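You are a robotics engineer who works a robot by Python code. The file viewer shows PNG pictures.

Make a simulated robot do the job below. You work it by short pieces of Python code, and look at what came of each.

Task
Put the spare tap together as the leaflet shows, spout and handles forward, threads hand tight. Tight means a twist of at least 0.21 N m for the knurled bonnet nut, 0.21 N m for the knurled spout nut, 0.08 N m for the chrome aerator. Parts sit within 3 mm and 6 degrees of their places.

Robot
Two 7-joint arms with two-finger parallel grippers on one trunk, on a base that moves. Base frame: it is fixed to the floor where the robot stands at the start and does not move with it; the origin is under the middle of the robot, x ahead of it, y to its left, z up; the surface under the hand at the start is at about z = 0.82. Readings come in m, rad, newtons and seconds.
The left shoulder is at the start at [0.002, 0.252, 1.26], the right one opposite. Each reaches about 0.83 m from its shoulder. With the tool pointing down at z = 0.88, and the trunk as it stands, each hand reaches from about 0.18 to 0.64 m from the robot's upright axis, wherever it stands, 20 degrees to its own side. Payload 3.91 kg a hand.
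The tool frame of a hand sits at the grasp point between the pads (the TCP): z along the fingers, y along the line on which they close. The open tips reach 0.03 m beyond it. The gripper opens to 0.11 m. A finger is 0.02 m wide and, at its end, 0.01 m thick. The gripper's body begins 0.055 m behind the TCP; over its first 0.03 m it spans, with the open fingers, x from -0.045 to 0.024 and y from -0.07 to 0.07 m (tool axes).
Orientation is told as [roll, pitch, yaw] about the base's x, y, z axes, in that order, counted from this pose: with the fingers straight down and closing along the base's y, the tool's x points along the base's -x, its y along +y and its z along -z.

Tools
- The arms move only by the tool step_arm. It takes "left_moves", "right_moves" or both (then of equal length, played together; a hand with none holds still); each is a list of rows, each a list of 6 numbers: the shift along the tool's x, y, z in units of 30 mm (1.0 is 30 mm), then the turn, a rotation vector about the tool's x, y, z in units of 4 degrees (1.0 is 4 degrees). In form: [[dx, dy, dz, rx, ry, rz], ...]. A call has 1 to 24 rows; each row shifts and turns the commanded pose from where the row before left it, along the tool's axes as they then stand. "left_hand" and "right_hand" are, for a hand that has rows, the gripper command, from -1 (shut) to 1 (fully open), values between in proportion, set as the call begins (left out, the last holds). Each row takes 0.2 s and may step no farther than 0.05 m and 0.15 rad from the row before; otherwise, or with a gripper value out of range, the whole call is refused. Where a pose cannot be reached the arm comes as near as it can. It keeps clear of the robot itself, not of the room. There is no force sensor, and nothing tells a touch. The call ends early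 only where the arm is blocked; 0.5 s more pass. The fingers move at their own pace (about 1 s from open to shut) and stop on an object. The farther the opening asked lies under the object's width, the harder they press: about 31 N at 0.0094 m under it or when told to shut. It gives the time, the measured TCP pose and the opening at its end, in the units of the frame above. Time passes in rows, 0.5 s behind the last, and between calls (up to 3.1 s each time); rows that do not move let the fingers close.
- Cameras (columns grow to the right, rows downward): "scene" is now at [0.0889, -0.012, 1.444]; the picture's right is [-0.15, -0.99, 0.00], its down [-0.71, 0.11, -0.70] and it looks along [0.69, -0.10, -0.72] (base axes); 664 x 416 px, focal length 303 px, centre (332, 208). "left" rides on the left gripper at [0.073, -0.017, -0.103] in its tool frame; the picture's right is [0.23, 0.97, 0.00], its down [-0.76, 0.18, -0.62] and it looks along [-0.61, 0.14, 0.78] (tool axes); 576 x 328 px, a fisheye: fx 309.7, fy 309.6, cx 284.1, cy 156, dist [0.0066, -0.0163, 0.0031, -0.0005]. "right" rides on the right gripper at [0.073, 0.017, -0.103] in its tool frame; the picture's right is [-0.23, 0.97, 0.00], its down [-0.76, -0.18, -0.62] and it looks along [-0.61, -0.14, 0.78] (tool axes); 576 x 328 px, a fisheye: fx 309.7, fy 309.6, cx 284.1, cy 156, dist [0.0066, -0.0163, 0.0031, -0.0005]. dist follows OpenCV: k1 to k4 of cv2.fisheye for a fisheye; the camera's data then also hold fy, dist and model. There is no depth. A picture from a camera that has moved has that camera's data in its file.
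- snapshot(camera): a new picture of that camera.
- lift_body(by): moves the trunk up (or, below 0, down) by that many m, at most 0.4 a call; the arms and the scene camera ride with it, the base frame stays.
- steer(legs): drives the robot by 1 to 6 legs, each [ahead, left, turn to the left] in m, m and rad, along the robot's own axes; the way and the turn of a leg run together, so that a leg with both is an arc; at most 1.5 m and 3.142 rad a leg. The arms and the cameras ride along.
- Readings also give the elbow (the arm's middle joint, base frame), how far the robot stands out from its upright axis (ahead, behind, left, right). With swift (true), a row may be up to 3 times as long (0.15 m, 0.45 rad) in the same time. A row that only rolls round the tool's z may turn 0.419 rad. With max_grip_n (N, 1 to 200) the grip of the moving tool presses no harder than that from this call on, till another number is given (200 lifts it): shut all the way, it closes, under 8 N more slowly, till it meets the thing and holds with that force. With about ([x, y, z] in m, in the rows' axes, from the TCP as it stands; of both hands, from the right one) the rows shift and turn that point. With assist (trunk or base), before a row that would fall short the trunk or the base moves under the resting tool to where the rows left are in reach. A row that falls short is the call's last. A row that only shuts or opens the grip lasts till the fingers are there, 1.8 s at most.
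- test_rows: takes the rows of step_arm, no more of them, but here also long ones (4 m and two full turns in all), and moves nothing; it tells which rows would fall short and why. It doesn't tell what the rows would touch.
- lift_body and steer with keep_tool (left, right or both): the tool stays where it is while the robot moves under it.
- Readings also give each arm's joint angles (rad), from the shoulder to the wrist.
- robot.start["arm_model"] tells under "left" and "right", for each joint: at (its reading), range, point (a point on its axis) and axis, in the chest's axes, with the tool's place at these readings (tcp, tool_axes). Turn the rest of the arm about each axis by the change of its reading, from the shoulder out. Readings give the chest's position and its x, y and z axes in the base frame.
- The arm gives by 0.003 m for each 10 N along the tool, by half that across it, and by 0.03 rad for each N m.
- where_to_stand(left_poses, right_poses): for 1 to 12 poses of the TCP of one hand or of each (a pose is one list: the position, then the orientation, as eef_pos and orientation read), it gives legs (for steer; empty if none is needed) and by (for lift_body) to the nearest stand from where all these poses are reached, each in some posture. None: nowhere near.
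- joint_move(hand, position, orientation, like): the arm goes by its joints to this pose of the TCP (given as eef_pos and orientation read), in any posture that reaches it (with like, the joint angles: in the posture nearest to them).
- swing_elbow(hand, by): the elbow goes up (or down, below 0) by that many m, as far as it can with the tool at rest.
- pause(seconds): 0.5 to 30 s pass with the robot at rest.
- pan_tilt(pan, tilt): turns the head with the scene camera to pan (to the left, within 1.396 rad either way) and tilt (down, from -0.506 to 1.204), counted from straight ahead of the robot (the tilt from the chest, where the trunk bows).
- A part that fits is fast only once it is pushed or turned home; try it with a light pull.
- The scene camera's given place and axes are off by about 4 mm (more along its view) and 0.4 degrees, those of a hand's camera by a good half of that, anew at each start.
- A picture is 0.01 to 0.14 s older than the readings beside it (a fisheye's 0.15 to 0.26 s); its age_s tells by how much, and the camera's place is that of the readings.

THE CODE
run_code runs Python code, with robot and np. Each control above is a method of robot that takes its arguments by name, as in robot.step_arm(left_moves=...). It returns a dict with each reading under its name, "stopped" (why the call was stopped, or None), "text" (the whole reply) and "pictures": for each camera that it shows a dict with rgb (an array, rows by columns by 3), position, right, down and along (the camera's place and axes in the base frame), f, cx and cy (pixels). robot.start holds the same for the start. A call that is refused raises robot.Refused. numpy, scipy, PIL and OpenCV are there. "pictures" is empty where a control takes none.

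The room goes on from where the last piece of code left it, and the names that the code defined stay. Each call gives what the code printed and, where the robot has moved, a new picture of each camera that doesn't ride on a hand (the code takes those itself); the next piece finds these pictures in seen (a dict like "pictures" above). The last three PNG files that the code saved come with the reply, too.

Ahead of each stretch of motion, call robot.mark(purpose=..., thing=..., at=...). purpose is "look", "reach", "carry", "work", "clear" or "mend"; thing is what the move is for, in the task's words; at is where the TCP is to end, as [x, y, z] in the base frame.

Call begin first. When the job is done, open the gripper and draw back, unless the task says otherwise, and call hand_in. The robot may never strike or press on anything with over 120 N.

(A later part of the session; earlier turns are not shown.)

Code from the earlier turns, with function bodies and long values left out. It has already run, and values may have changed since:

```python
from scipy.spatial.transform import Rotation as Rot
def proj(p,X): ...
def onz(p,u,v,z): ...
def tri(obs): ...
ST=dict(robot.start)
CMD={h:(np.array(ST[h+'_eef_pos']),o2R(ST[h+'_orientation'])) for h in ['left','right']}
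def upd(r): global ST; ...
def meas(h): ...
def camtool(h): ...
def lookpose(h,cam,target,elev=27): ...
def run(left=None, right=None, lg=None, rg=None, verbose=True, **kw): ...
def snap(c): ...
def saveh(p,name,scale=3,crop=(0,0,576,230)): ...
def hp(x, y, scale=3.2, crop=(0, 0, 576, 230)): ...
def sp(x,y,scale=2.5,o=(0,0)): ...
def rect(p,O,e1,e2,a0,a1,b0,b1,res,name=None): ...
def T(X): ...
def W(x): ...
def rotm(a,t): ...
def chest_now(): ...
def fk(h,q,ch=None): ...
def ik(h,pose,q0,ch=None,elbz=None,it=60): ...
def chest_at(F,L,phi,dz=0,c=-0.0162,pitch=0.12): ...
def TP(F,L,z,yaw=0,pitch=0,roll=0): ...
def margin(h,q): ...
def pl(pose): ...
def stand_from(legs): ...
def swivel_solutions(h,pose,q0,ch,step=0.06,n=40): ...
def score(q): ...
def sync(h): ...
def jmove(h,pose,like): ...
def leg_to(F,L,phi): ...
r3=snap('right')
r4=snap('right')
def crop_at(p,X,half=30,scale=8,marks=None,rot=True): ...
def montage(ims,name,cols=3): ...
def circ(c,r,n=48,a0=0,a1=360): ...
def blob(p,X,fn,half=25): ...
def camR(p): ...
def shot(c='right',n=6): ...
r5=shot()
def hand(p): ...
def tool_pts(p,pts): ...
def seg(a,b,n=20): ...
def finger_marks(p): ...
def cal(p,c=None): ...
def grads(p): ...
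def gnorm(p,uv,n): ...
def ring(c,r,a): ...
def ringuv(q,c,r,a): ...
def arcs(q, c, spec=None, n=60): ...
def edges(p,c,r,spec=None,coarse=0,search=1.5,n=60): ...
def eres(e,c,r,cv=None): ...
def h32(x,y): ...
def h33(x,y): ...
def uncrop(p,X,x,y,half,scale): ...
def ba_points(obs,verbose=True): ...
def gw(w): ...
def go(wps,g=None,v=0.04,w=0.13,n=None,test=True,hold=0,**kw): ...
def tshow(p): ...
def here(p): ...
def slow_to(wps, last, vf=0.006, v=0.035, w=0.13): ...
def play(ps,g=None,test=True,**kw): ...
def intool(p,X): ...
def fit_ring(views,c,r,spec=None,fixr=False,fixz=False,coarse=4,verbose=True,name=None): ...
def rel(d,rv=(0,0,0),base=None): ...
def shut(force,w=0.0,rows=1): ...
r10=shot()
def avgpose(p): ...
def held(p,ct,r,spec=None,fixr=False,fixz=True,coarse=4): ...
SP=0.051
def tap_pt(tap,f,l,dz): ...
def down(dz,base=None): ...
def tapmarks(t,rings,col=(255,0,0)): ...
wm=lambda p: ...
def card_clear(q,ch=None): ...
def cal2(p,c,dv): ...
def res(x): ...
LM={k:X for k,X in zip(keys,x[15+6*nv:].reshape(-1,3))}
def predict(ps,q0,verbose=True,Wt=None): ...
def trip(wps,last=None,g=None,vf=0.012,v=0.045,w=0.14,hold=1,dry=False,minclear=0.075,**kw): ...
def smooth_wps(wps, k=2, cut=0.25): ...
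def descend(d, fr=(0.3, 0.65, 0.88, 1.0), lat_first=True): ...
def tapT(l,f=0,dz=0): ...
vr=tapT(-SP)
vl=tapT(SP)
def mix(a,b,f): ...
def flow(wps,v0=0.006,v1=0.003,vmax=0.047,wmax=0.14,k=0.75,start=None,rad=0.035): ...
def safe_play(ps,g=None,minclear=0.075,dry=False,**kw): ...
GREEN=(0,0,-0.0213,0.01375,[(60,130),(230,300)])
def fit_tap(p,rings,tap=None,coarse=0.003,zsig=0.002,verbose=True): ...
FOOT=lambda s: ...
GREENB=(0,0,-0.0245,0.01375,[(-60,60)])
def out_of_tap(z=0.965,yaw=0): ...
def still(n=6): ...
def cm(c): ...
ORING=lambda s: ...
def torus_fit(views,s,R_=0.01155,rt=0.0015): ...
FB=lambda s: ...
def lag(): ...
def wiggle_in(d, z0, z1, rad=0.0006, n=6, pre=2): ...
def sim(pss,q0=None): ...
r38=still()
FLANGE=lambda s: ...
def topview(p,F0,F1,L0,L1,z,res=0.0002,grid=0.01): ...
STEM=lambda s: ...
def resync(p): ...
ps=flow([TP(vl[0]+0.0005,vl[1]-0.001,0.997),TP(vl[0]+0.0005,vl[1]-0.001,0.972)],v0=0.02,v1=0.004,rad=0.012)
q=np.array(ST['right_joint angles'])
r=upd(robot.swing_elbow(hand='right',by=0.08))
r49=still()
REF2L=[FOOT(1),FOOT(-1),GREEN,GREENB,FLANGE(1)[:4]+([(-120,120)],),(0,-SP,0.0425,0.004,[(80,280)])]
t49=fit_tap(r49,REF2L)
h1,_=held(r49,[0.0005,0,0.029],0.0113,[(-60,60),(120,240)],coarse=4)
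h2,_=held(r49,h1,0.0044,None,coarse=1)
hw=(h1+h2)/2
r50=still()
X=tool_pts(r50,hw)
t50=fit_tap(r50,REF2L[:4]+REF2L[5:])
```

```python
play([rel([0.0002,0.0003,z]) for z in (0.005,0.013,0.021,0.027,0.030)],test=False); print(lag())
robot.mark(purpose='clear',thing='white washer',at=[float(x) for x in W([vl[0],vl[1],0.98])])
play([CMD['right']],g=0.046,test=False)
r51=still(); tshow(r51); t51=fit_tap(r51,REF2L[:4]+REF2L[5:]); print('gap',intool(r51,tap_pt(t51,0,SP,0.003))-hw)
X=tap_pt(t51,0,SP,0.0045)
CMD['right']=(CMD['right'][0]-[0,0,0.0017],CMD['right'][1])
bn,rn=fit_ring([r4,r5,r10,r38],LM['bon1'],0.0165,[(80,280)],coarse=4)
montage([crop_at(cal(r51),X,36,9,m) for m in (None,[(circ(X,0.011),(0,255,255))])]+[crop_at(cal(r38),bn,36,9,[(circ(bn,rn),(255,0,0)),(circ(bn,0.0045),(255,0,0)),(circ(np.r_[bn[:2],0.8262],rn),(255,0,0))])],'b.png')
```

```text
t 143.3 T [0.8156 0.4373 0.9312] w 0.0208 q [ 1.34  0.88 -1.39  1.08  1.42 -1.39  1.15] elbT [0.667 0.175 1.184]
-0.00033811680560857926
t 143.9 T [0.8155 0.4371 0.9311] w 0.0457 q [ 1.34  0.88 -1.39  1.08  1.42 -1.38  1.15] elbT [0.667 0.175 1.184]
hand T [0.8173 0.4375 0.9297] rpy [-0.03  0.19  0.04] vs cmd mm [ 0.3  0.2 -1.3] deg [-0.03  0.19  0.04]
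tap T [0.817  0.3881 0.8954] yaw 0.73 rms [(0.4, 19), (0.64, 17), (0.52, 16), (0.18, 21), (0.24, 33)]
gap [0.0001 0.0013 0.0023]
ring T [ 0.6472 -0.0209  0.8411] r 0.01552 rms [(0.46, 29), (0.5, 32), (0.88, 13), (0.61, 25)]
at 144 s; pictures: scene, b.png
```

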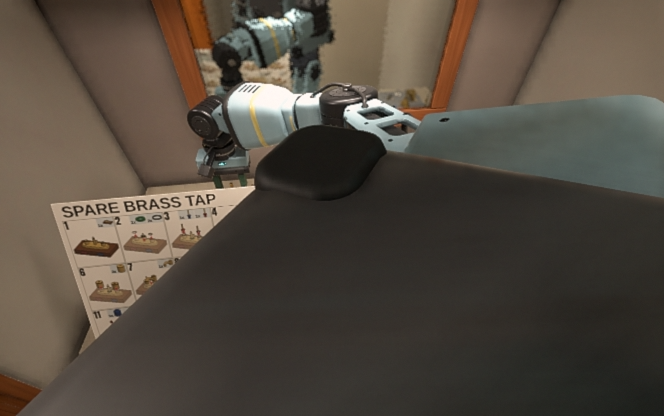

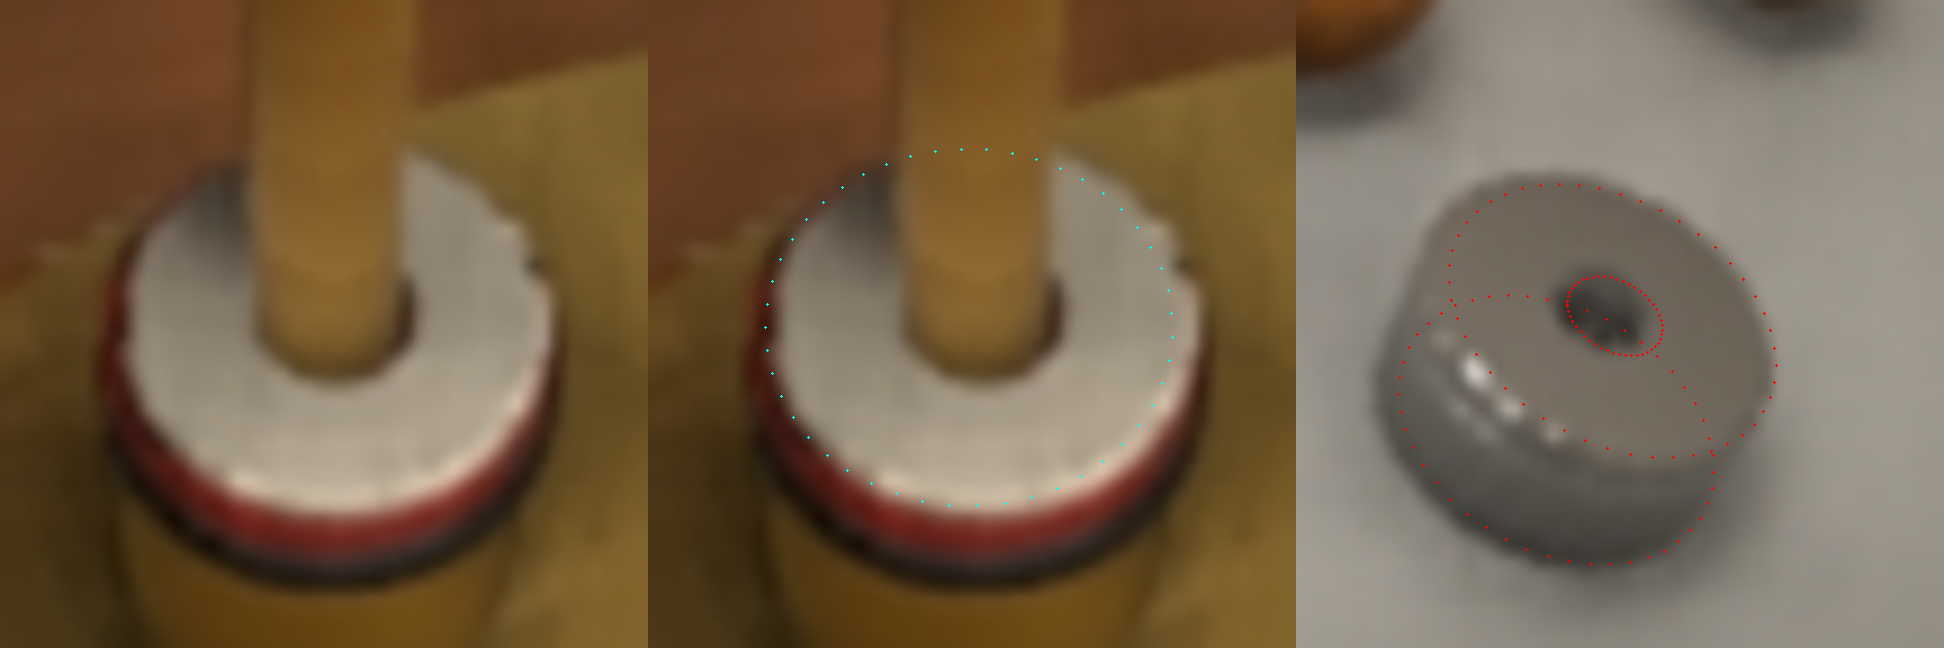

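```python
robot.mark(purpose='reach',thing='knurled bonnet nut',at=[float(x) for x in W([0.647,-0.02,0.86])])
c0=T(CMD['right'][0])
ps=flow([TP(c0[0],c0[1],0.99),TP(0.812,0.33,0.99,yaw=25),TP(0.78,0.17,0.98,yaw=65),TP(0.65,-0.015,0.92,yaw=138),TP(0.647,-0.02,0.905,yaw=145),TP(0.647,-0.02,0.88,yaw=145)],v0=0.01,v1=0.005,rad=0.012,wmax=0.145)
print(np.round([T(p[0]) for p in ps[:4]],3)); safe_play(ps+ps[-1:])
r52=still(); tshow(r52); saveh(r52,'a.png',3.2); print(lag())
n52,rn=fit_ring([r52],np.r_[bn[:2],0.842],0.0165,[(70,290)],fixz=True,coarse=8); print(intool(r52,n52))
n52h,rh=fit_ring([r52],n52,0.0045,None,fixz=True,coarse=2); print(intool(r52,n52h))
print(T(tri([(cal(r52),*proj(cal(r52),n52h)),(cal(r38),*h32(1394,186)),(cal(r10),*h32(529,642)),(cal(r3),*h32(1263,467))])[0]))
```

```text
[[0.817 0.437 0.941]
 [0.817 0.436 0.968]
 [0.816 0.409 0.99 ]
 [0.814 0.374 0.99 ]]
end q [ 1.11  2.08 -1.99  2.05  1.36 -0.61 -1.56] elb [ 0.526 -0.145  1.325] min clear 0.108 at row 0 max j2 2.16 min margin [1.56 0.4  0.57 0.4  1.31 0.52 1.41] err 0.0
rows 23
t 149.3 T [ 0.6473 -0.0206  0.8842] w 0.0457 q [ 1.13  2.09 -2.    2.05  1.37 -0.63 -1.58] elbT [ 0.521 -0.147  1.327]
hand T [ 0.6467 -0.0198  0.8817] rpy [ -0.08  -0.18 145.05] vs cmd mm [-0.3  0.2  1.7] deg [0.17 0.1  0.05]
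0.002321070800849756
ring T [ 0.6466 -0.0207  0.842 ] r 0.01604 rms [(0.26, 34)]
[0.0006 0.0009 0.0397]
ring T [ 0.6468 -0.0207  0.842 ] r 0.00447 rms [(0.12, 60)]
[0.0007 0.0007 0.0397]
[ 0.6464 -0.0202  0.8416]
at 150 s; pictures: scene, a.png
```

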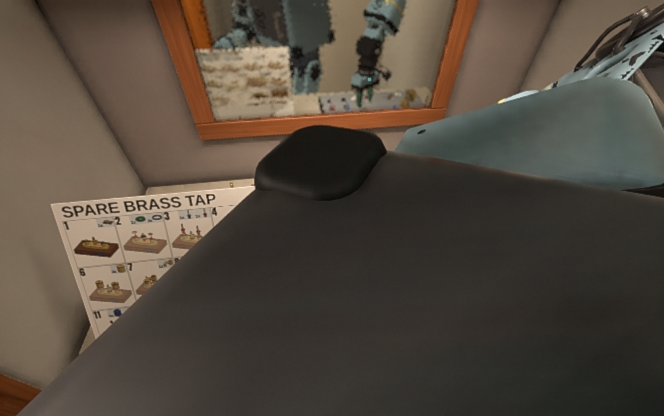

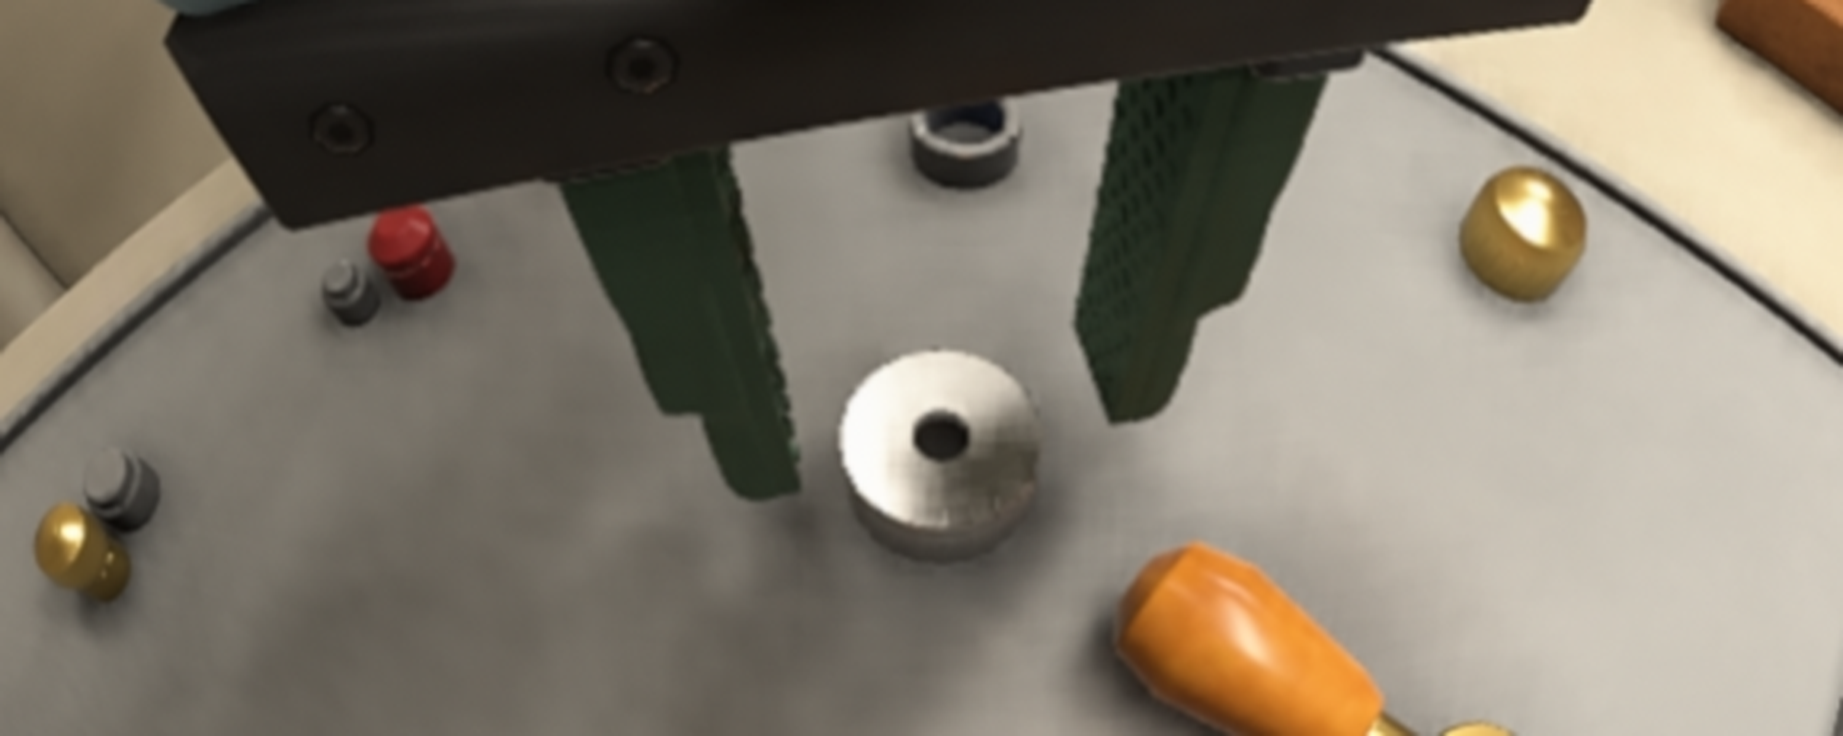

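```python
play(descend([0.0007,0.0008,0.0217],fr=(0.4,0.8,1.0)),test=False,g=0.042)
shut(15)
assert 0.029<ST['right_width']<0.036
robot.mark(purpose='carry',thing='knurled bonnet nut',at=[float(x) for x in W([vr[0],vr[1],0.925])])
c0=T(CMD['right'][0])
ps=flow([TP(c0[0],c0[1],0.90,yaw=145),TP(0.785,0.19,0.99,yaw=195),TP(vr[0],vr[1],0.995,yaw=222),TP(vr[0],vr[1],0.965,yaw=222)],v0=0.006,v1=0.004,rad=0.012)
print(np.round([T(p[0]) for p in ps[-5:]],3)); safe_play(ps+ps[-1:])
r53=still(); tshow(r53); saveh(r53,'a.png',3.2); print(lag())
```

```text
t 150.8 T [ 0.6478 -0.0215  0.8606] w 0.0418 q [ 1.13  2.03 -2.06  2.    1.34 -0.57 -1.54] elbT [ 0.535 -0.143  1.313]
t 151.5 T [ 0.6479 -0.0216  0.8606] w 0.0324 q [ 1.13  2.03 -2.06  2.    1.34 -0.57 -1.54] elbT [ 0.535 -0.143  1.313]
[[0.805 0.279 0.993]
 [0.814 0.32  0.993]
 [0.818 0.337 0.98 ]
 [0.818 0.337 0.969]
 [0.818 0.337 0.965]]
end q [ 1.3   1.2  -1.34  1.42  1.45 -1.41 -2.71] elb [0.672 0.071 1.208] min clear 0.146 at row 14 max j2 2.11 min margin [1.64 0.46 0.52 0.43 1.31 0.55 0.3 ] err 0.0
rows 16
t 155.0 T [0.8167 0.3375 0.966 ] w 0.0324 q [ 1.31  1.2  -1.35  1.41  1.46 -1.41 -2.71] elbT [0.671 0.074 1.21 ]
hand T [0.8185 0.3367 0.9658] rpy [  -0.04   -0.07 -137.94] vs cmd mm [ 0.8 -0.8  0.8] deg [-0.02  0.07  0.06]
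0.001179530176407928
at 156 s; pictures: scene, a.png
```

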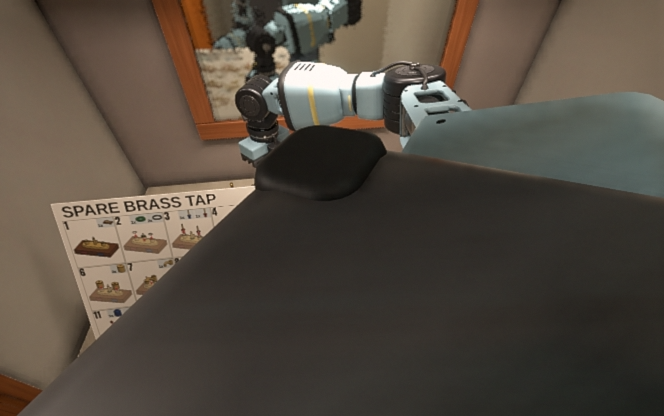

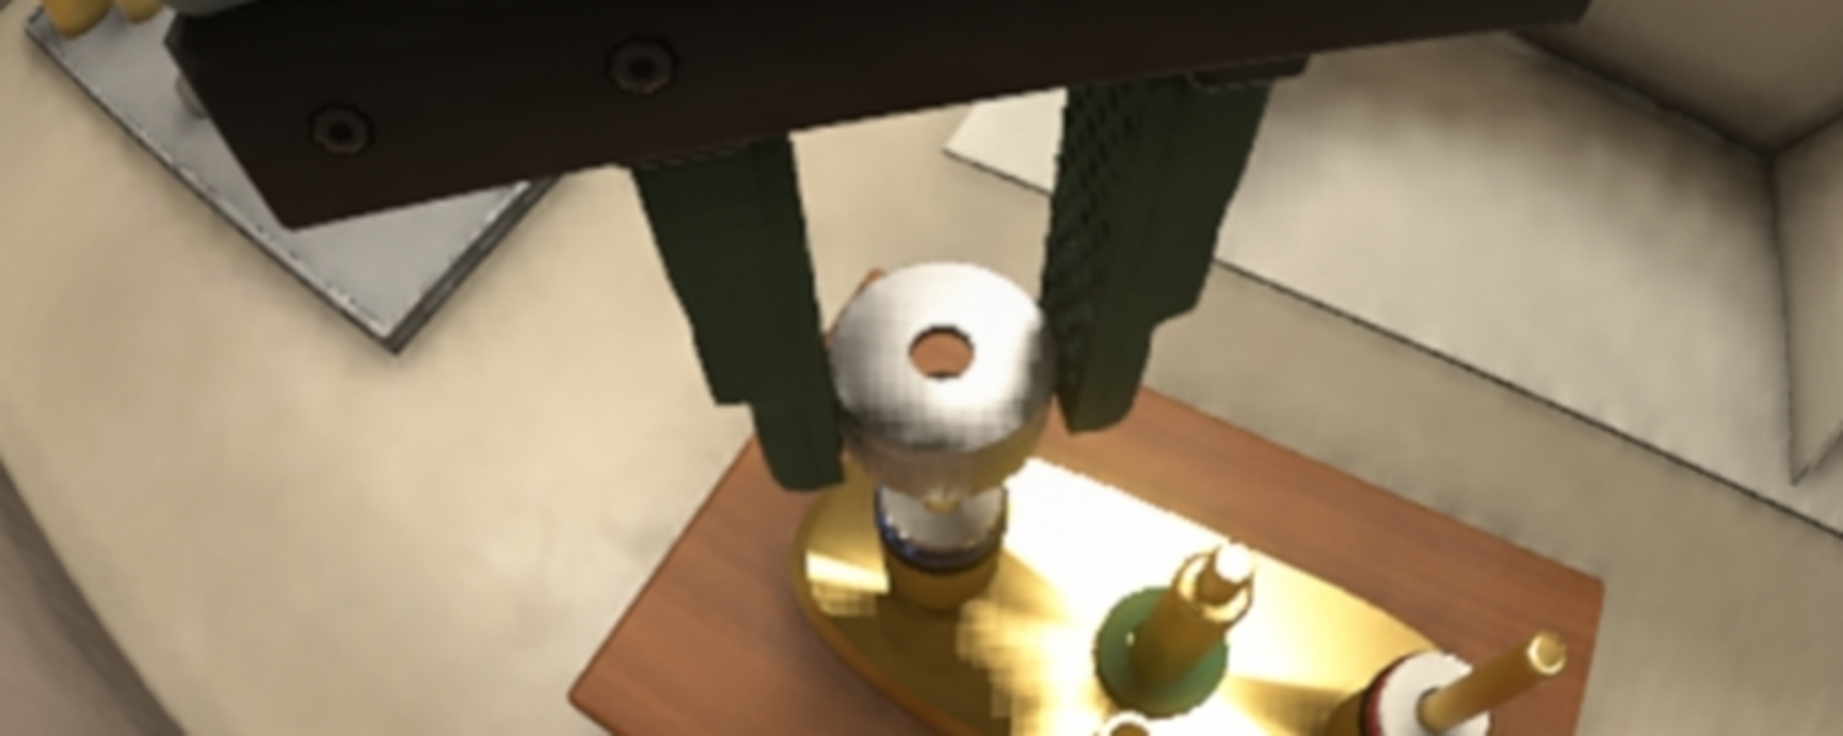

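```python
R53=[(0,SP,0.0425,0.004,[(80,280)]),(0,0,-0.0213,0.01375,[(60,130),(230,300)]),(0,-SP,-0.001,0.0134,[(-60,60)]),FOOT(-1),(0,0,0.0322,0.0036,[(100,260)])]
t53=fit_tap(r53,R53)
hn,_=held(r53,[0,0,0.0185],0.0045,None,coarse=4); hn2,_=held(r53,hn,0.0163,[(110,250)],coarse=1)
print('gap',intool(r53,tap_pt(t53,0,-SP,0.0435))-hn)
X=tool_pts(r53,hn)
montage([crop_at(cal(r53),tap_pt(t53,0,l,dz),42,7,tapmarks(t53,R53+[GREENB,(0,SP,0.0045,0.011),(0,-SP,0.0045,0.011)])+[(circ(X,0.0163),(0,255,255)),(circ(X,0.0045),(0,255,255))]) for l,dz in ((-SP,0.025),(0,0),(SP,0.025))],'b.png')
```

```text
tap T [0.8177 0.3873 0.8933] yaw 0.64 rms [(0.89, 17), (0.29, 24), (0.28, 19), (0.47, 17), (0.55, 14)]
held [-0.002   0.0001  0.0185] r 0.00463
held [-0.0011  0.0004  0.0185] r 0.01706
gap [0.0016 0.     0.0105]
at 156 s; pictures: b.png
```

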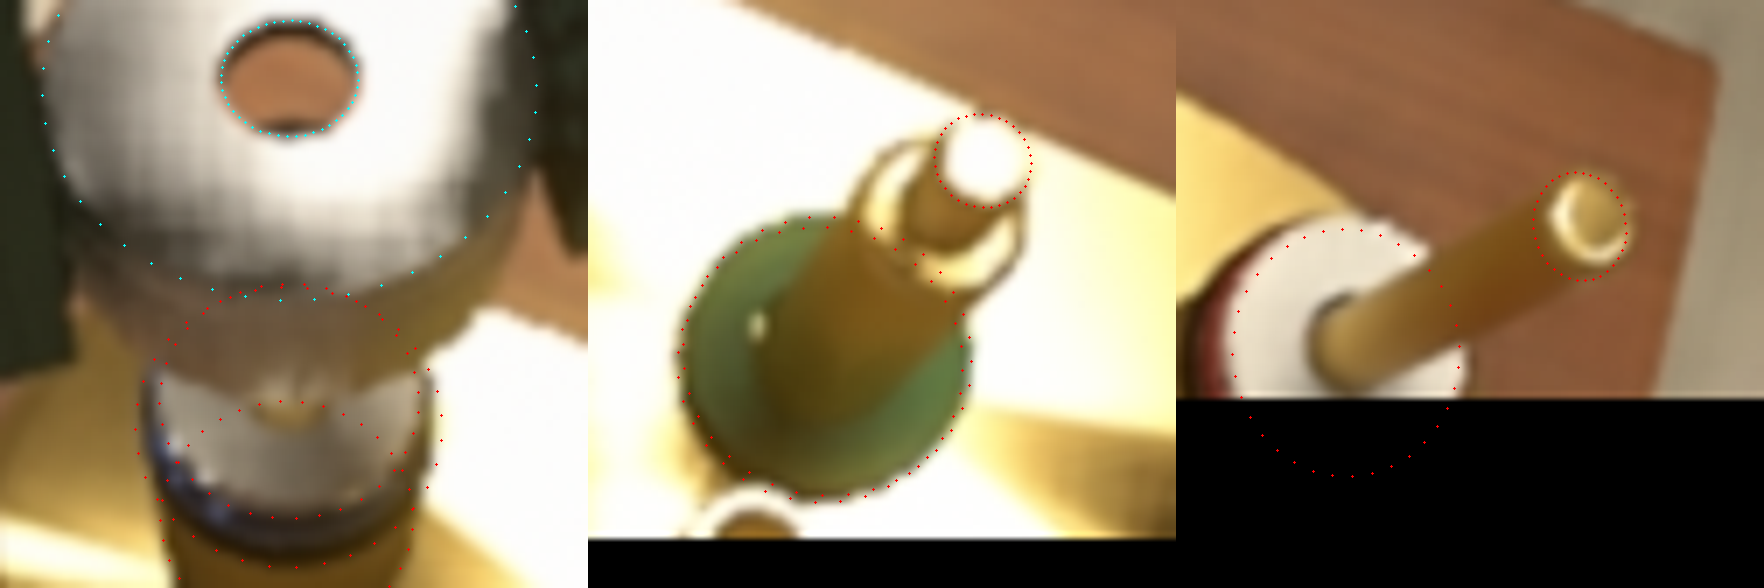

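```python
hn,_=held(r53,[-0.001,0,0.0168],0.0045,None,coarse=2); d=intool(r53,tap_pt(t53,0,-SP,0.0435))-hn; print(d)
play(wiggle_in(d[:2],0.009,0.015,rad=0.0004,n=5,pre=2),test=False); print('lag',lag())
r54=still(); tshow(r54); t54=fit_tap(r54,R53[:2]+R53[3:]); print('gap',intool(r54,tap_pt(t54,0,-SP,0.0435))-hn)
montage([crop_at(cal(r54),tool_pts(r54,hn+[0,0,0.01]),50,8)],'b.png')
```

```text
held [-0.001   0.0004  0.0168] r 0.00457
[ 0.0006 -0.0002  0.0122]
t 157.2 T [0.8182 0.337  0.9502] w 0.0324 q [ 1.28  1.19 -1.36  1.4   1.45 -1.38 -2.71] elbT [0.674 0.075 1.204]
lag 0.00011479448017481797
hand T [0.8185 0.3378 0.9508] rpy [  -0.09   -0.06 -137.98] vs cmd mm [ 0.5 -0.2  0.8] deg [0.03 0.11 0.02]
tap T [0.8184 0.388  0.8948] yaw 0.49 rms [(0.78, 23), (0.31, 24), (0.58, 17), (0.5, 23)]
gap [ 0.0006  0.0005 -0.0043]
at 158 s; pictures: scene, b.png
```

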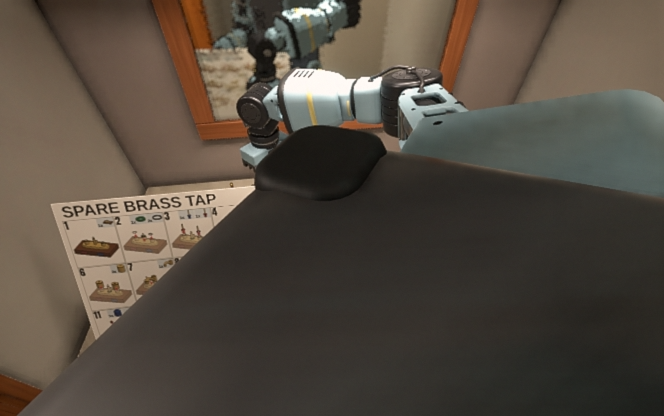

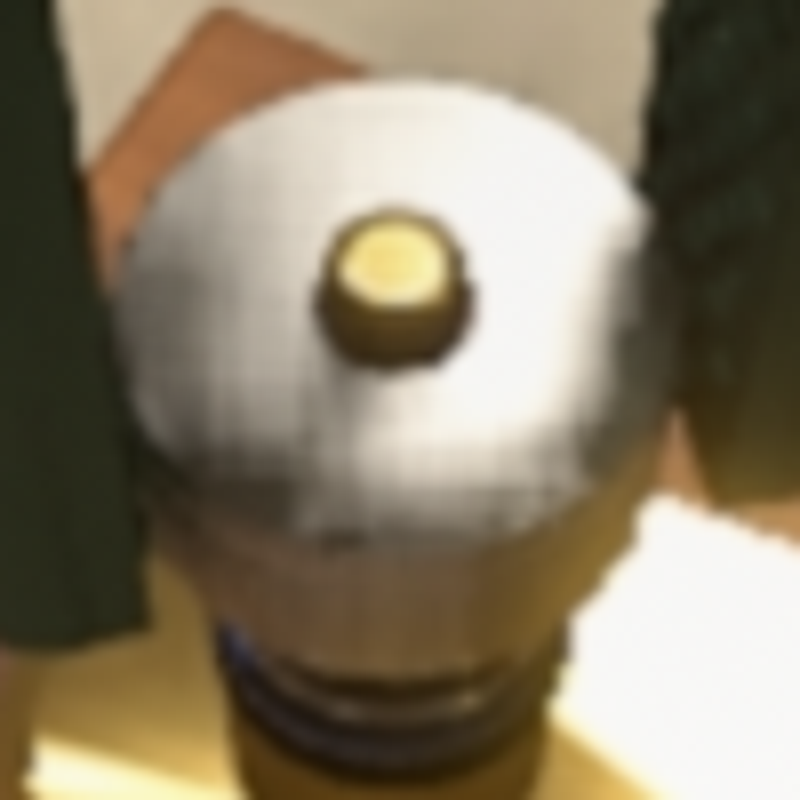

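```python
play([down(z) for z in (0.006,0.014,0.020,0.024,0.027,0.0295,0.031)],test=False); print('lag',lag())
r55=still(); tshow(r55); t55=fit_tap(r55,R53[:2]+R53[3:]); g55=intool(r55,tap_pt(t55,0,-SP,0))-hn; print('nut top over rim',g55)
saveh(r55,'a.png',3.2)
```

```text
t 159.4 T [0.8201 0.3376 0.9264] w 0.0327 q [ 1.24  1.16 -1.36  1.34  1.44 -1.32 -2.73] elbT [0.671 0.081 1.196]
lag 0.006354148007891802
hand T [0.8196 0.3378 0.9234] rpy [  -0.07   -0.12 -138.04] vs cmd mm [ 1.6 -0.2  4.4] deg [-0.03  0.13 -0.04]
tap T [0.8181 0.3874 0.8933] yaw 1.12 rms [(0.76, 21), (0.41, 24), (0.62, 18), (0.57, 26)]
nut top over rim [-0.0003  0.0004  0.0132]
at 160 s; pictures: scene, a.png
```

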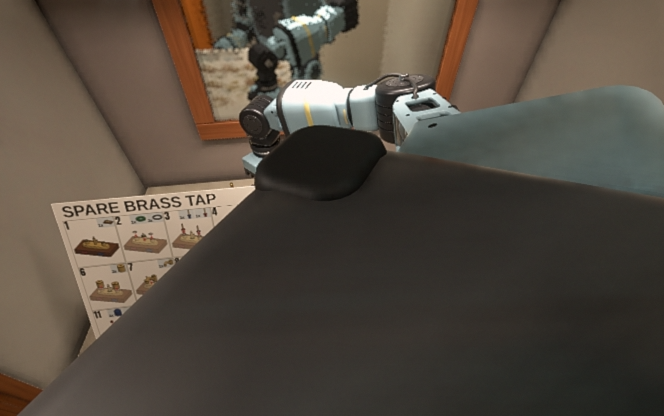

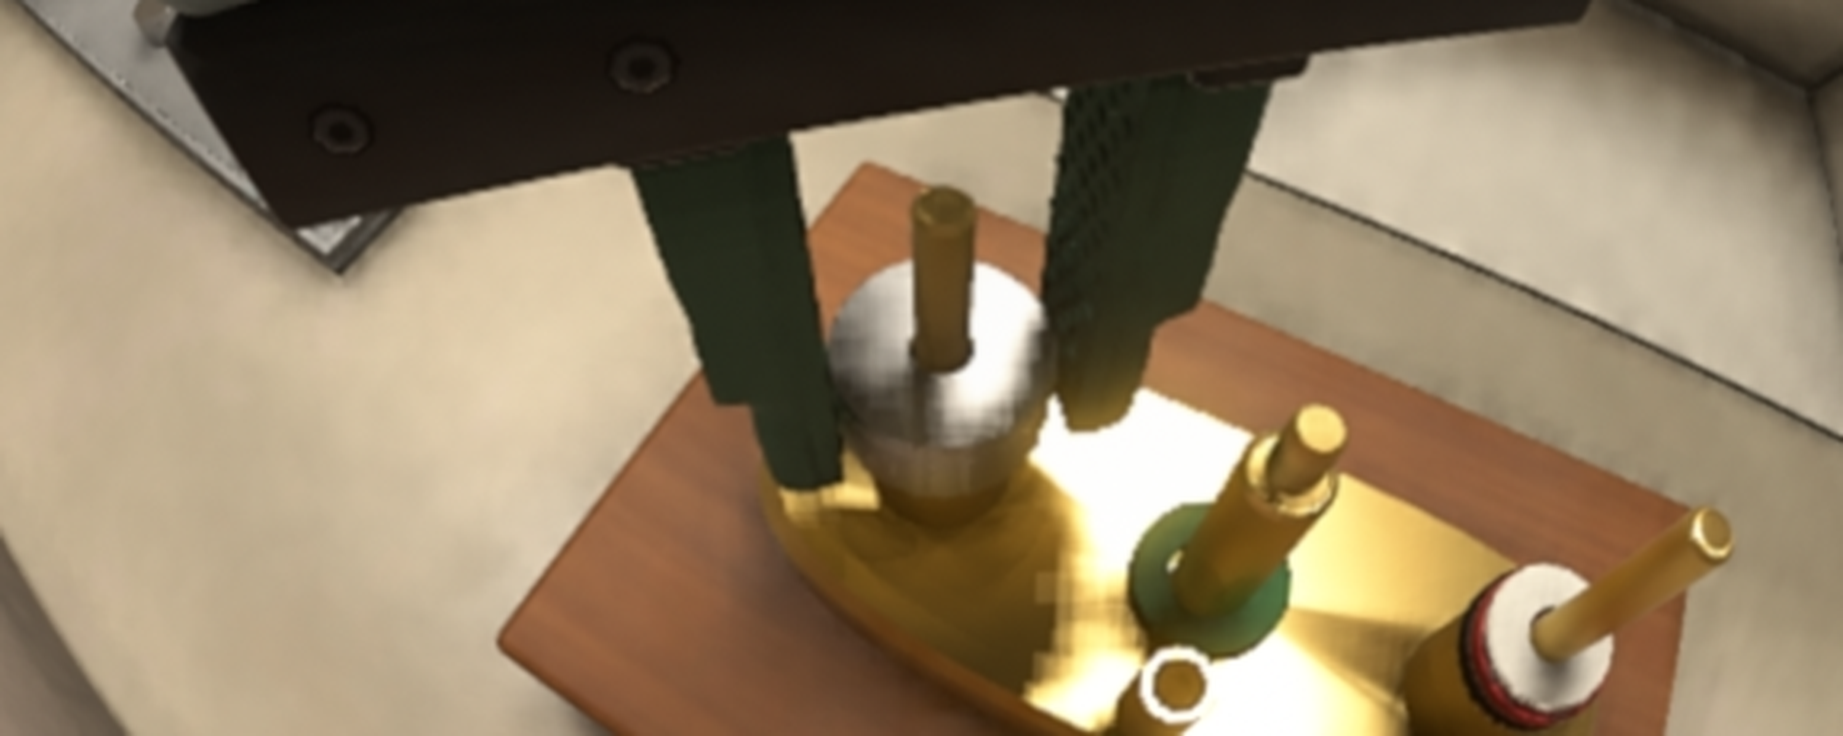

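```python
def yawT(R): return np.degrees(np.arctan2(T(-R[:,0])[1],T(-R[:,0])[0]))
def twist():
    R=CMD['right'][1]; e1=Rot.from_matrix(R.T@meas('right')[1]).as_rotvec()[2]; e2=Rot.from_matrix(R.T@fk('right',ST['right_joint angles'])[1]).as_rotvec()[2]
    return np.round(-np.array([e1,e2])/0.03,2)   # N m, clockwise positive (tool pointing down)
def roll(deg,about=(0,0,0),step=22,g=None,ease=True,test=False,**kw):
    # turn about the tool's z through 'about'; + is clockwise seen from above when the tool points down
    n=max(int(np.ceil(abs(deg)/step+(1 if ease and abs(deg)>step else 0))),1); wt=np.ones(n)
    if ease and n>2: wt[0]=wt[-1]=0.5
    da=deg*wt/wt.sum(); rows=[[0,0,0,0,0,float(a/4)] for a in da]
    a=dict(right_moves=rows,about=[float(x) for x in about],**kw)
    if test: return robot.test_rows(**a)['text']
    if g is not None: a['right_hand']=gw(g)
    r=upd(robot.step_arm(**a)); p,R=CMD['right']; R2=R@rotm([0,0,1],np.radians(deg)); ab=np.asarray(about,float)
    CMD['right']=(p+R@ab-R2@ab,R2)
    if r['stopped']: print('STOPPED',r['stopped'])
    print('t',r['t'],'yaw',round(yawT(R2),1),'z',r['right_eef_pos'][2],'lag',round(lag(),4),'twist',twist(),'w',r['right_width'],'j7',r['right_joint angles'][6])
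    return r
print('before',twist())
print(roll(110,hn,test=True))
robot.mark(purpose='work',thing='knurled bonnet nut',at=[float(x) for x in CMD['right'][0]])
play([down(-0.001)],test=False)
roll(110,hn)
r56=still(); tshow(r56); saveh(r56,'a.png',3.2)
```

```text
before [-0.06 -0.03]
every row is in reach
t 160.2 T [0.8202 0.3377 0.9261] w 0.0324 q [ 1.24  1.16 -1.36  1.34  1.44 -1.32 -2.73] elbT [0.669 0.081 1.195]
t 161.8 yaw 112.0 z 0.925 lag 0.0054 twist [-0.07 -0.12] w 0.0324 j7 -0.813
hand T [0.8182 0.3346 0.9234] rpy [  0.15  -0.19 111.87] vs cmd mm [-0.  -1.7  3.4] deg [ 0.12  0.21 -0.13]
at 162 s; pictures: scene, a.png
```

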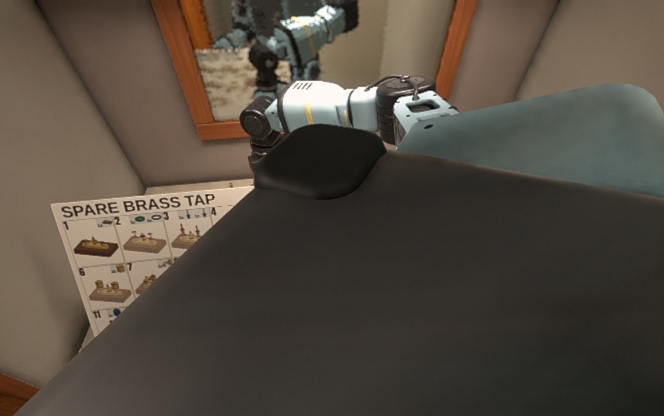

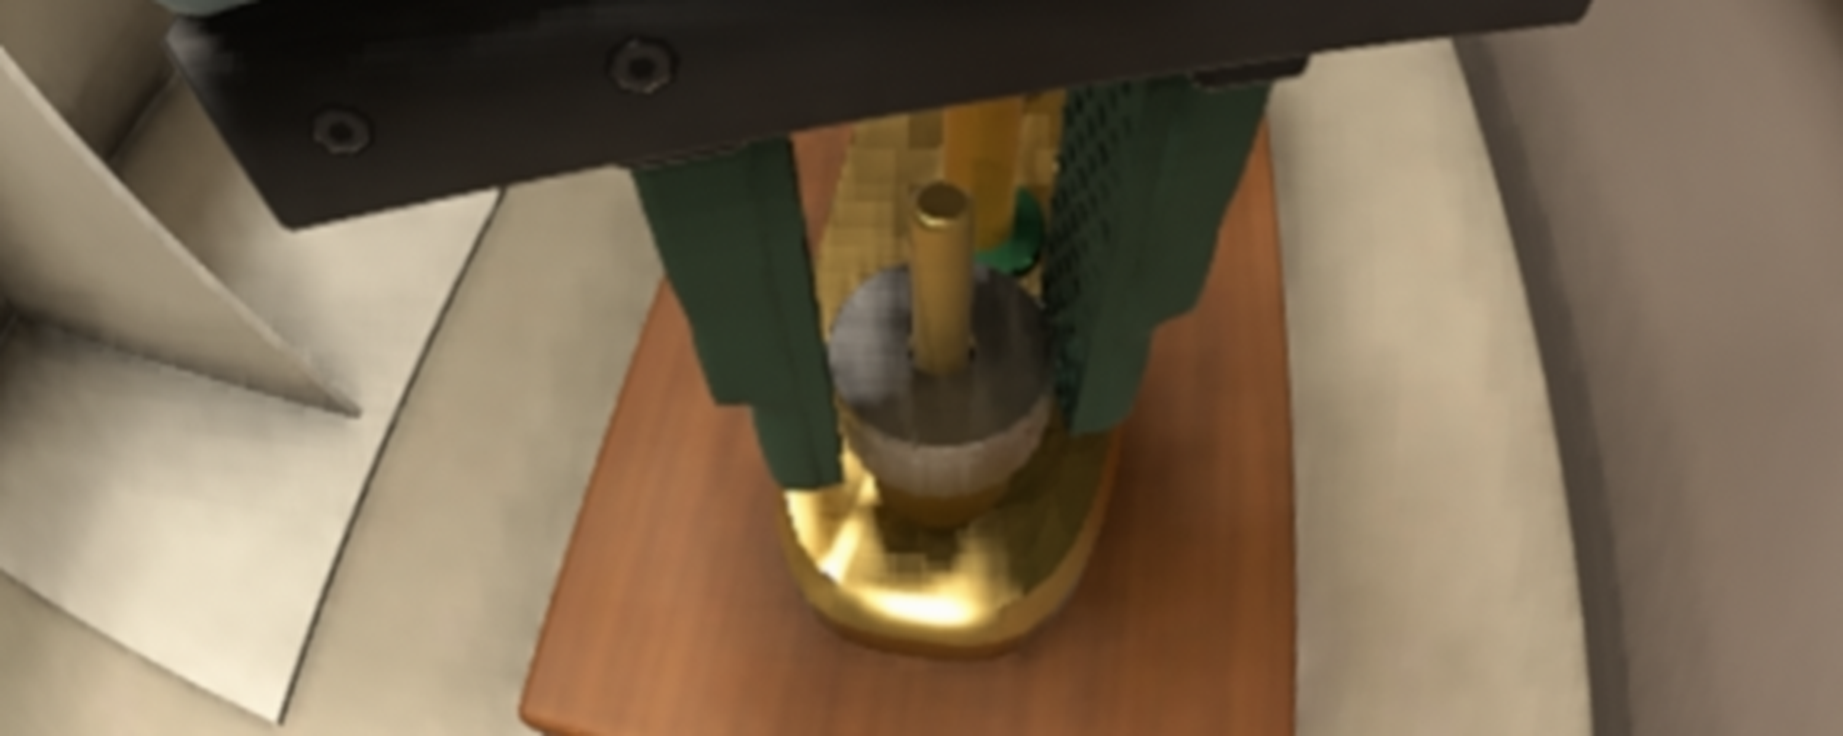

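```python
print(ST.keys())
print(twist(), lag(), yawT(CMD['right'][1]))
```

```text
dict_keys(['stopped', 'text', 't', 'left_eef_pos', 'left_orientation', 'left_width', 'left_joint angles', 'left_elbow', 'right_eef_pos', 'right_orientation', 'right_width', 'right_joint angles', 'right_elbow', 'trunk travel left (down, up)', 'robot x, y, heading', 'stands out', 'chest position', 'chest axes', 'head pan, tilt', 'pictures', 'arm_model', "left joints allow a turn about the tool's z of", 'taken', 'cut short', "right joints allow a turn about the tool's z of", 'stopped in row 1 (right hand)'])
[-0.07 -0.1 ] 0.005415580438081546 112.0
at 162 s; pictures: none, as the robot has not moved
```

```python
pa=shot(n=6); saveh(pa,'a.png',3.2)
print(ST["right joints allow a turn about the tool's z of"], ST['right_joint angles'])
print(roll(210,hn,test=True))
```

```text
[3.84, -2.094] [1.206, 1.161, -1.332, 1.347, 1.433, -1.326, -0.813]
every row is in reach
at 162 s; pictures: scene, a.png
```

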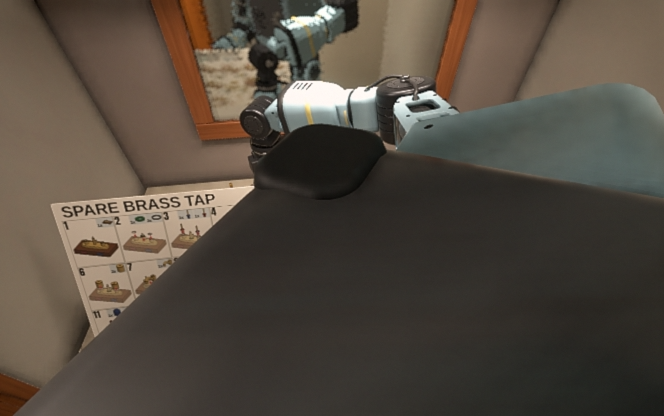

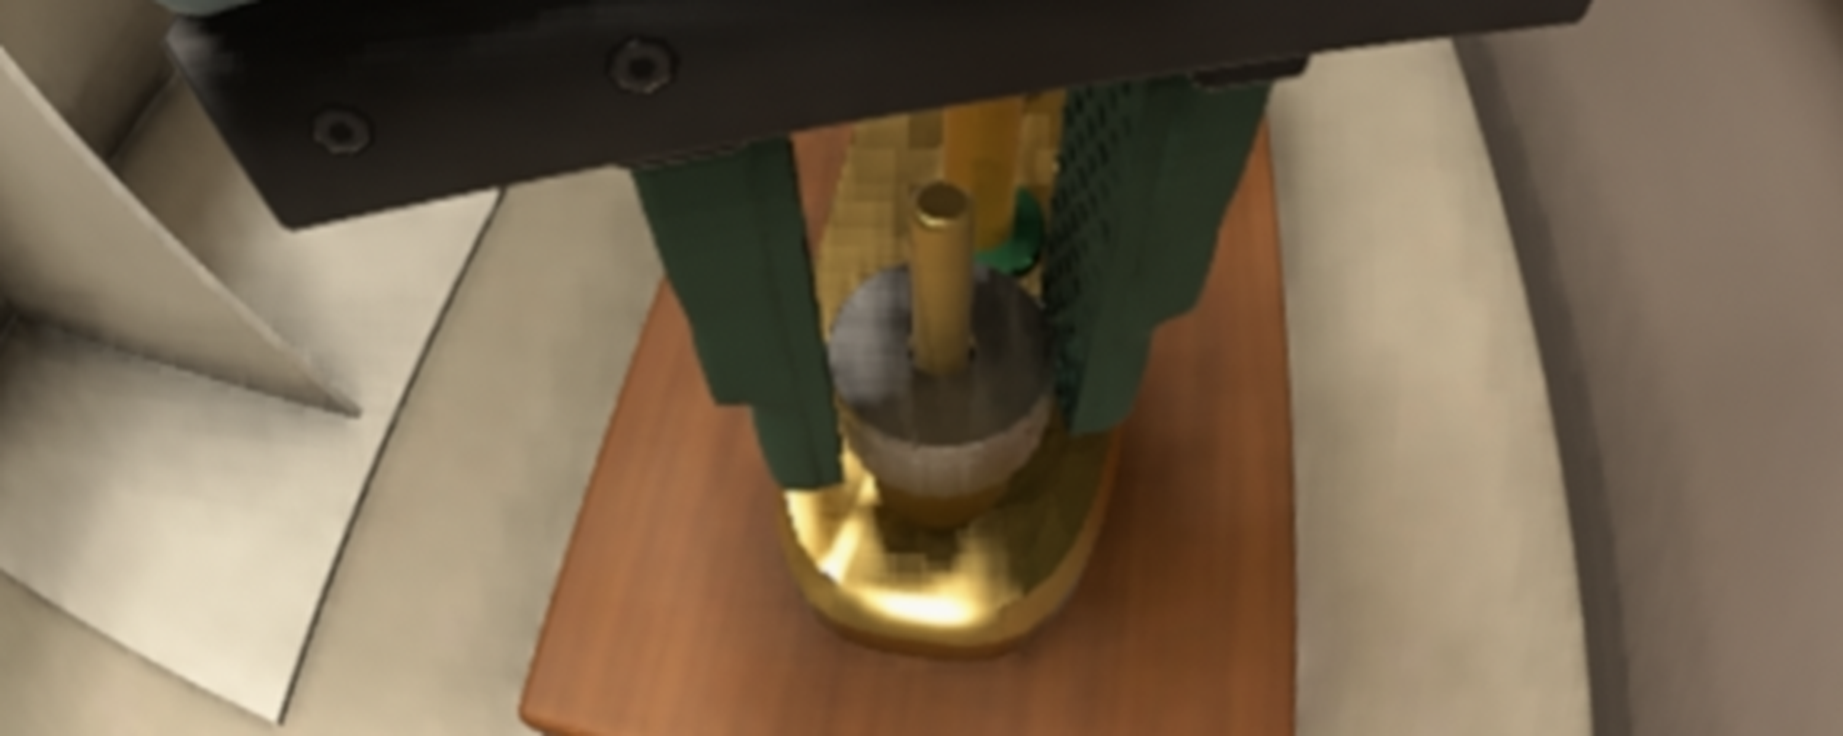

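```python
robot.mark(purpose='work',thing='knurled bonnet nut',at=[float(x) for x in CMD['right'][0]])
r=roll(210,hn)
pb=still(); saveh(pb,'b.png',3.2)
print(lag(),twist(),ST['right_eef_pos'],ST['right_joint angles'])
```

```text
t 164.9 yaw -98.0 z 0.9236 lag 0.0042 twist [-0.1  0. ] w 0.0324 j7 2.85
0.004487010884549614 [-0.23 -0.18] [0.8698, 0.164, 0.9236] [1.127, 1.143, -1.211, 1.346, 1.386, -1.365, 2.855]
at 165 s; pictures: scene, b.png
```

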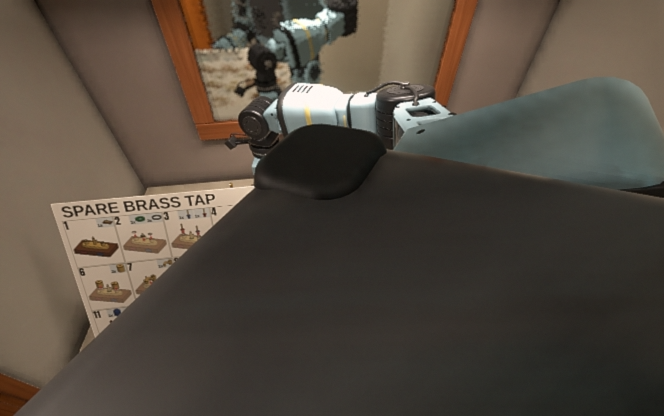

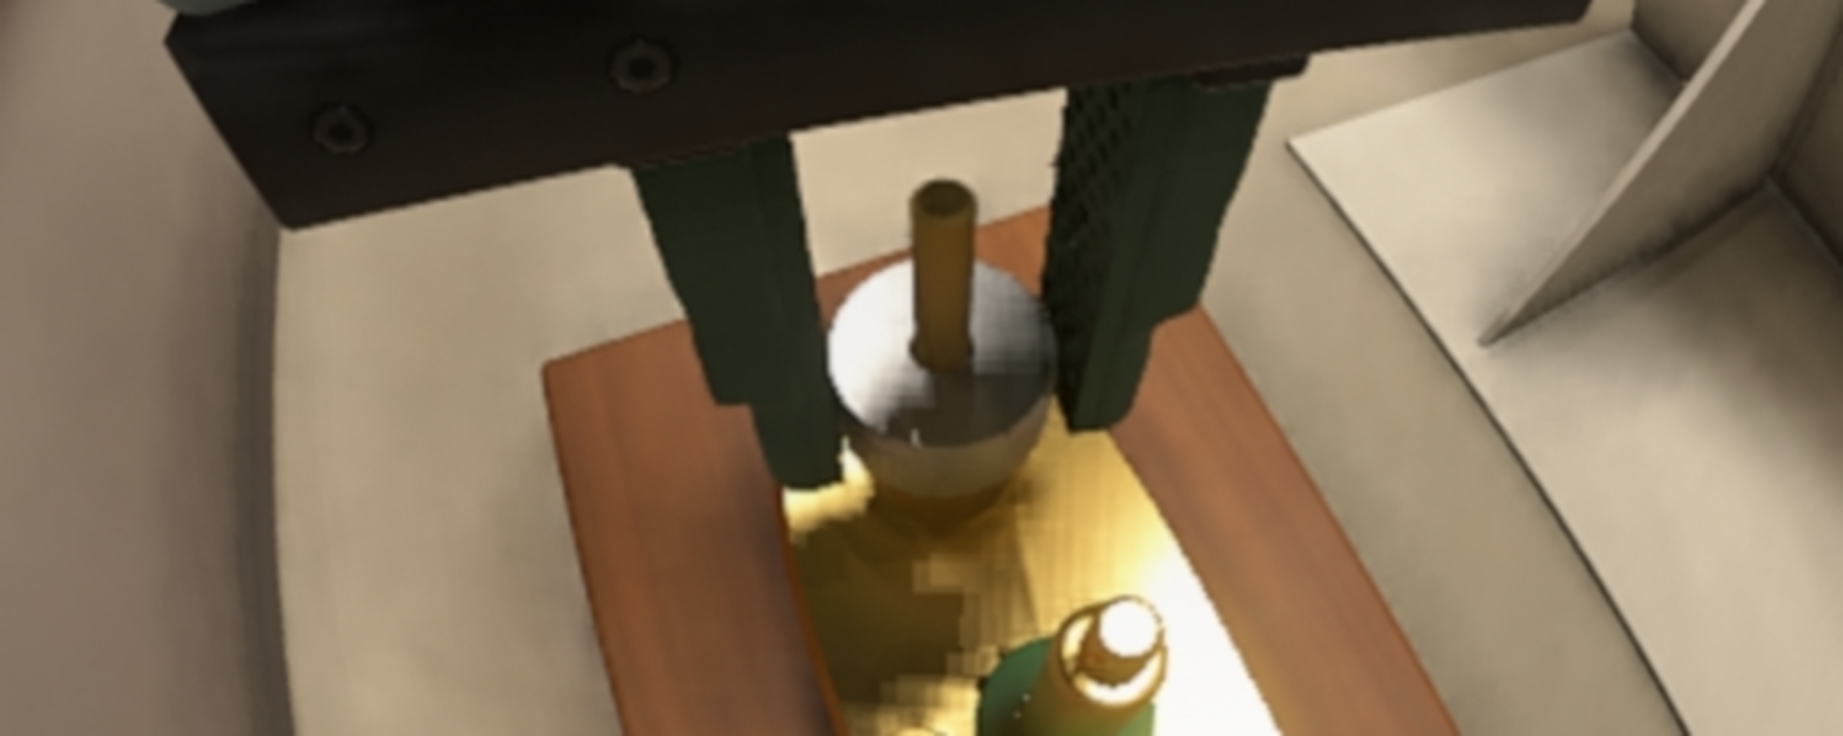

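```python
def ray_tool(p,x,y):
    pc=cal(p); u=h32(x,y)
    X1=onz(pc,u,0.9); a=intool(p,pc['position']); b=intool(p,X1); return a,b-a
for nm,(x,y) in dict(tip_in=(840,485),tip_out=(785,488),step_in=(750,403),step_out=(716,403),mid_out=(685,300),top_out=(636,170)).items():
    try:
        a,d=ray_tool(pb,x,y); s=(0.010-a[0])/d[0]; print(nm,np.round(a+s*d,4))
    except Exception as e: print(nm,e)
```

```text
tip_in onz() missing 1 required positional argument: 'z'
tip_out onz() missing 1 required positional argument: 'z'
step_in onz() missing 1 required positional argument: 'z'
step_out onz() missing 1 required positional argument: 'z'
mid_out onz() missing 1 required positional argument: 'z'
top_out onz() missing 1 required positional argument: 'z'
at 165 s; pictures: none, as the robot has not moved
```

```python
def ray_tool(p,x,y):
    pc=cal(p); u=h32(x,y)
    X1=onz(pc,u[0],u[1],0.9); a=intool(p,np.array(pc['position'])); b=intool(p,X1); return a,b-a
for nm,(x,y) in dict(tip_in=(840,485),tip_out=(785,488),tip_out2=(760,460),step_in=(750,403),step_out=(716,403),mid_out=(685,300),top_out=(636,170)).items():
    a,d=ray_tool(pb,x,y); s=(0.010-a[0])/d[0]; print(nm,np.round(a+s*d,4))
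```

```text
tip_in [0.01   0.0182 0.0303]
tip_out [0.01   0.026  0.0278]
tip_out2 [0.01   0.0281 0.0175]
step_in [0.01   0.027  0.0019]
step_out [0.01   0.031  0.0005]
mid_out [ 0.01    0.0303 -0.021 ]
top_out [ 0.01    0.0308 -0.041 ]
at 165 s; pictures: none, as the robot has not moved
```

```python
def roll2(deg,about,g=None,adv=0.0,step=23,**kw):
    # optional first row for the grip, then an eased turn about 'about' with an advance along the tool
    n=max(int(np.ceil(abs(deg)/step))+1,2); wt=np.ones(n); wt[0]=wt[-1]=0.5
    fr=wt/wt.sum(); rows=[[0,0,float(adv*f/0.03),0,0,float(deg*f/4)] for f in fr]
    a=dict(about=[float(x) for x in about],**kw)
    if g is not None: a['right_hand']=gw(g); rows=[[0]*6]+rows
    t0=ST['t']; r=upd(robot.step_arm(right_moves=rows,**a)); p,R=CMD['right']; R2=R@rotm([0,0,1],np.radians(deg)); ab=np.asarray(about,float)
    CMD['right']=(p+R@ab-R2@ab+R[:,2]*adv,R2)
    if r['stopped']: print('STOPPED',r['stopped'])
    print('t',r['t'],'dt',round(r['t']-t0,2),'rows',len(rows),'yaw',round(yawT(R2),1),'T',np.round(T(r['right_eef_pos']),4),'lag',round(lag(),4),'twist',twist(),'w',r['right_width'],'j7',r['right_joint angles'][6])
    return r
r=roll2(-325,hn,g=0.041)
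pc_=still(); saveh(pc_,'a.png',3.2)
```

```text
t 169.4 dt 4.0 rows 17 yaw -133.0 T [0.8187 0.337  0.9201] lag 0.0004 twist [0.03 0.01] w 0.0414 j7 -2.817
at 170 s; pictures: scene, a.png
```

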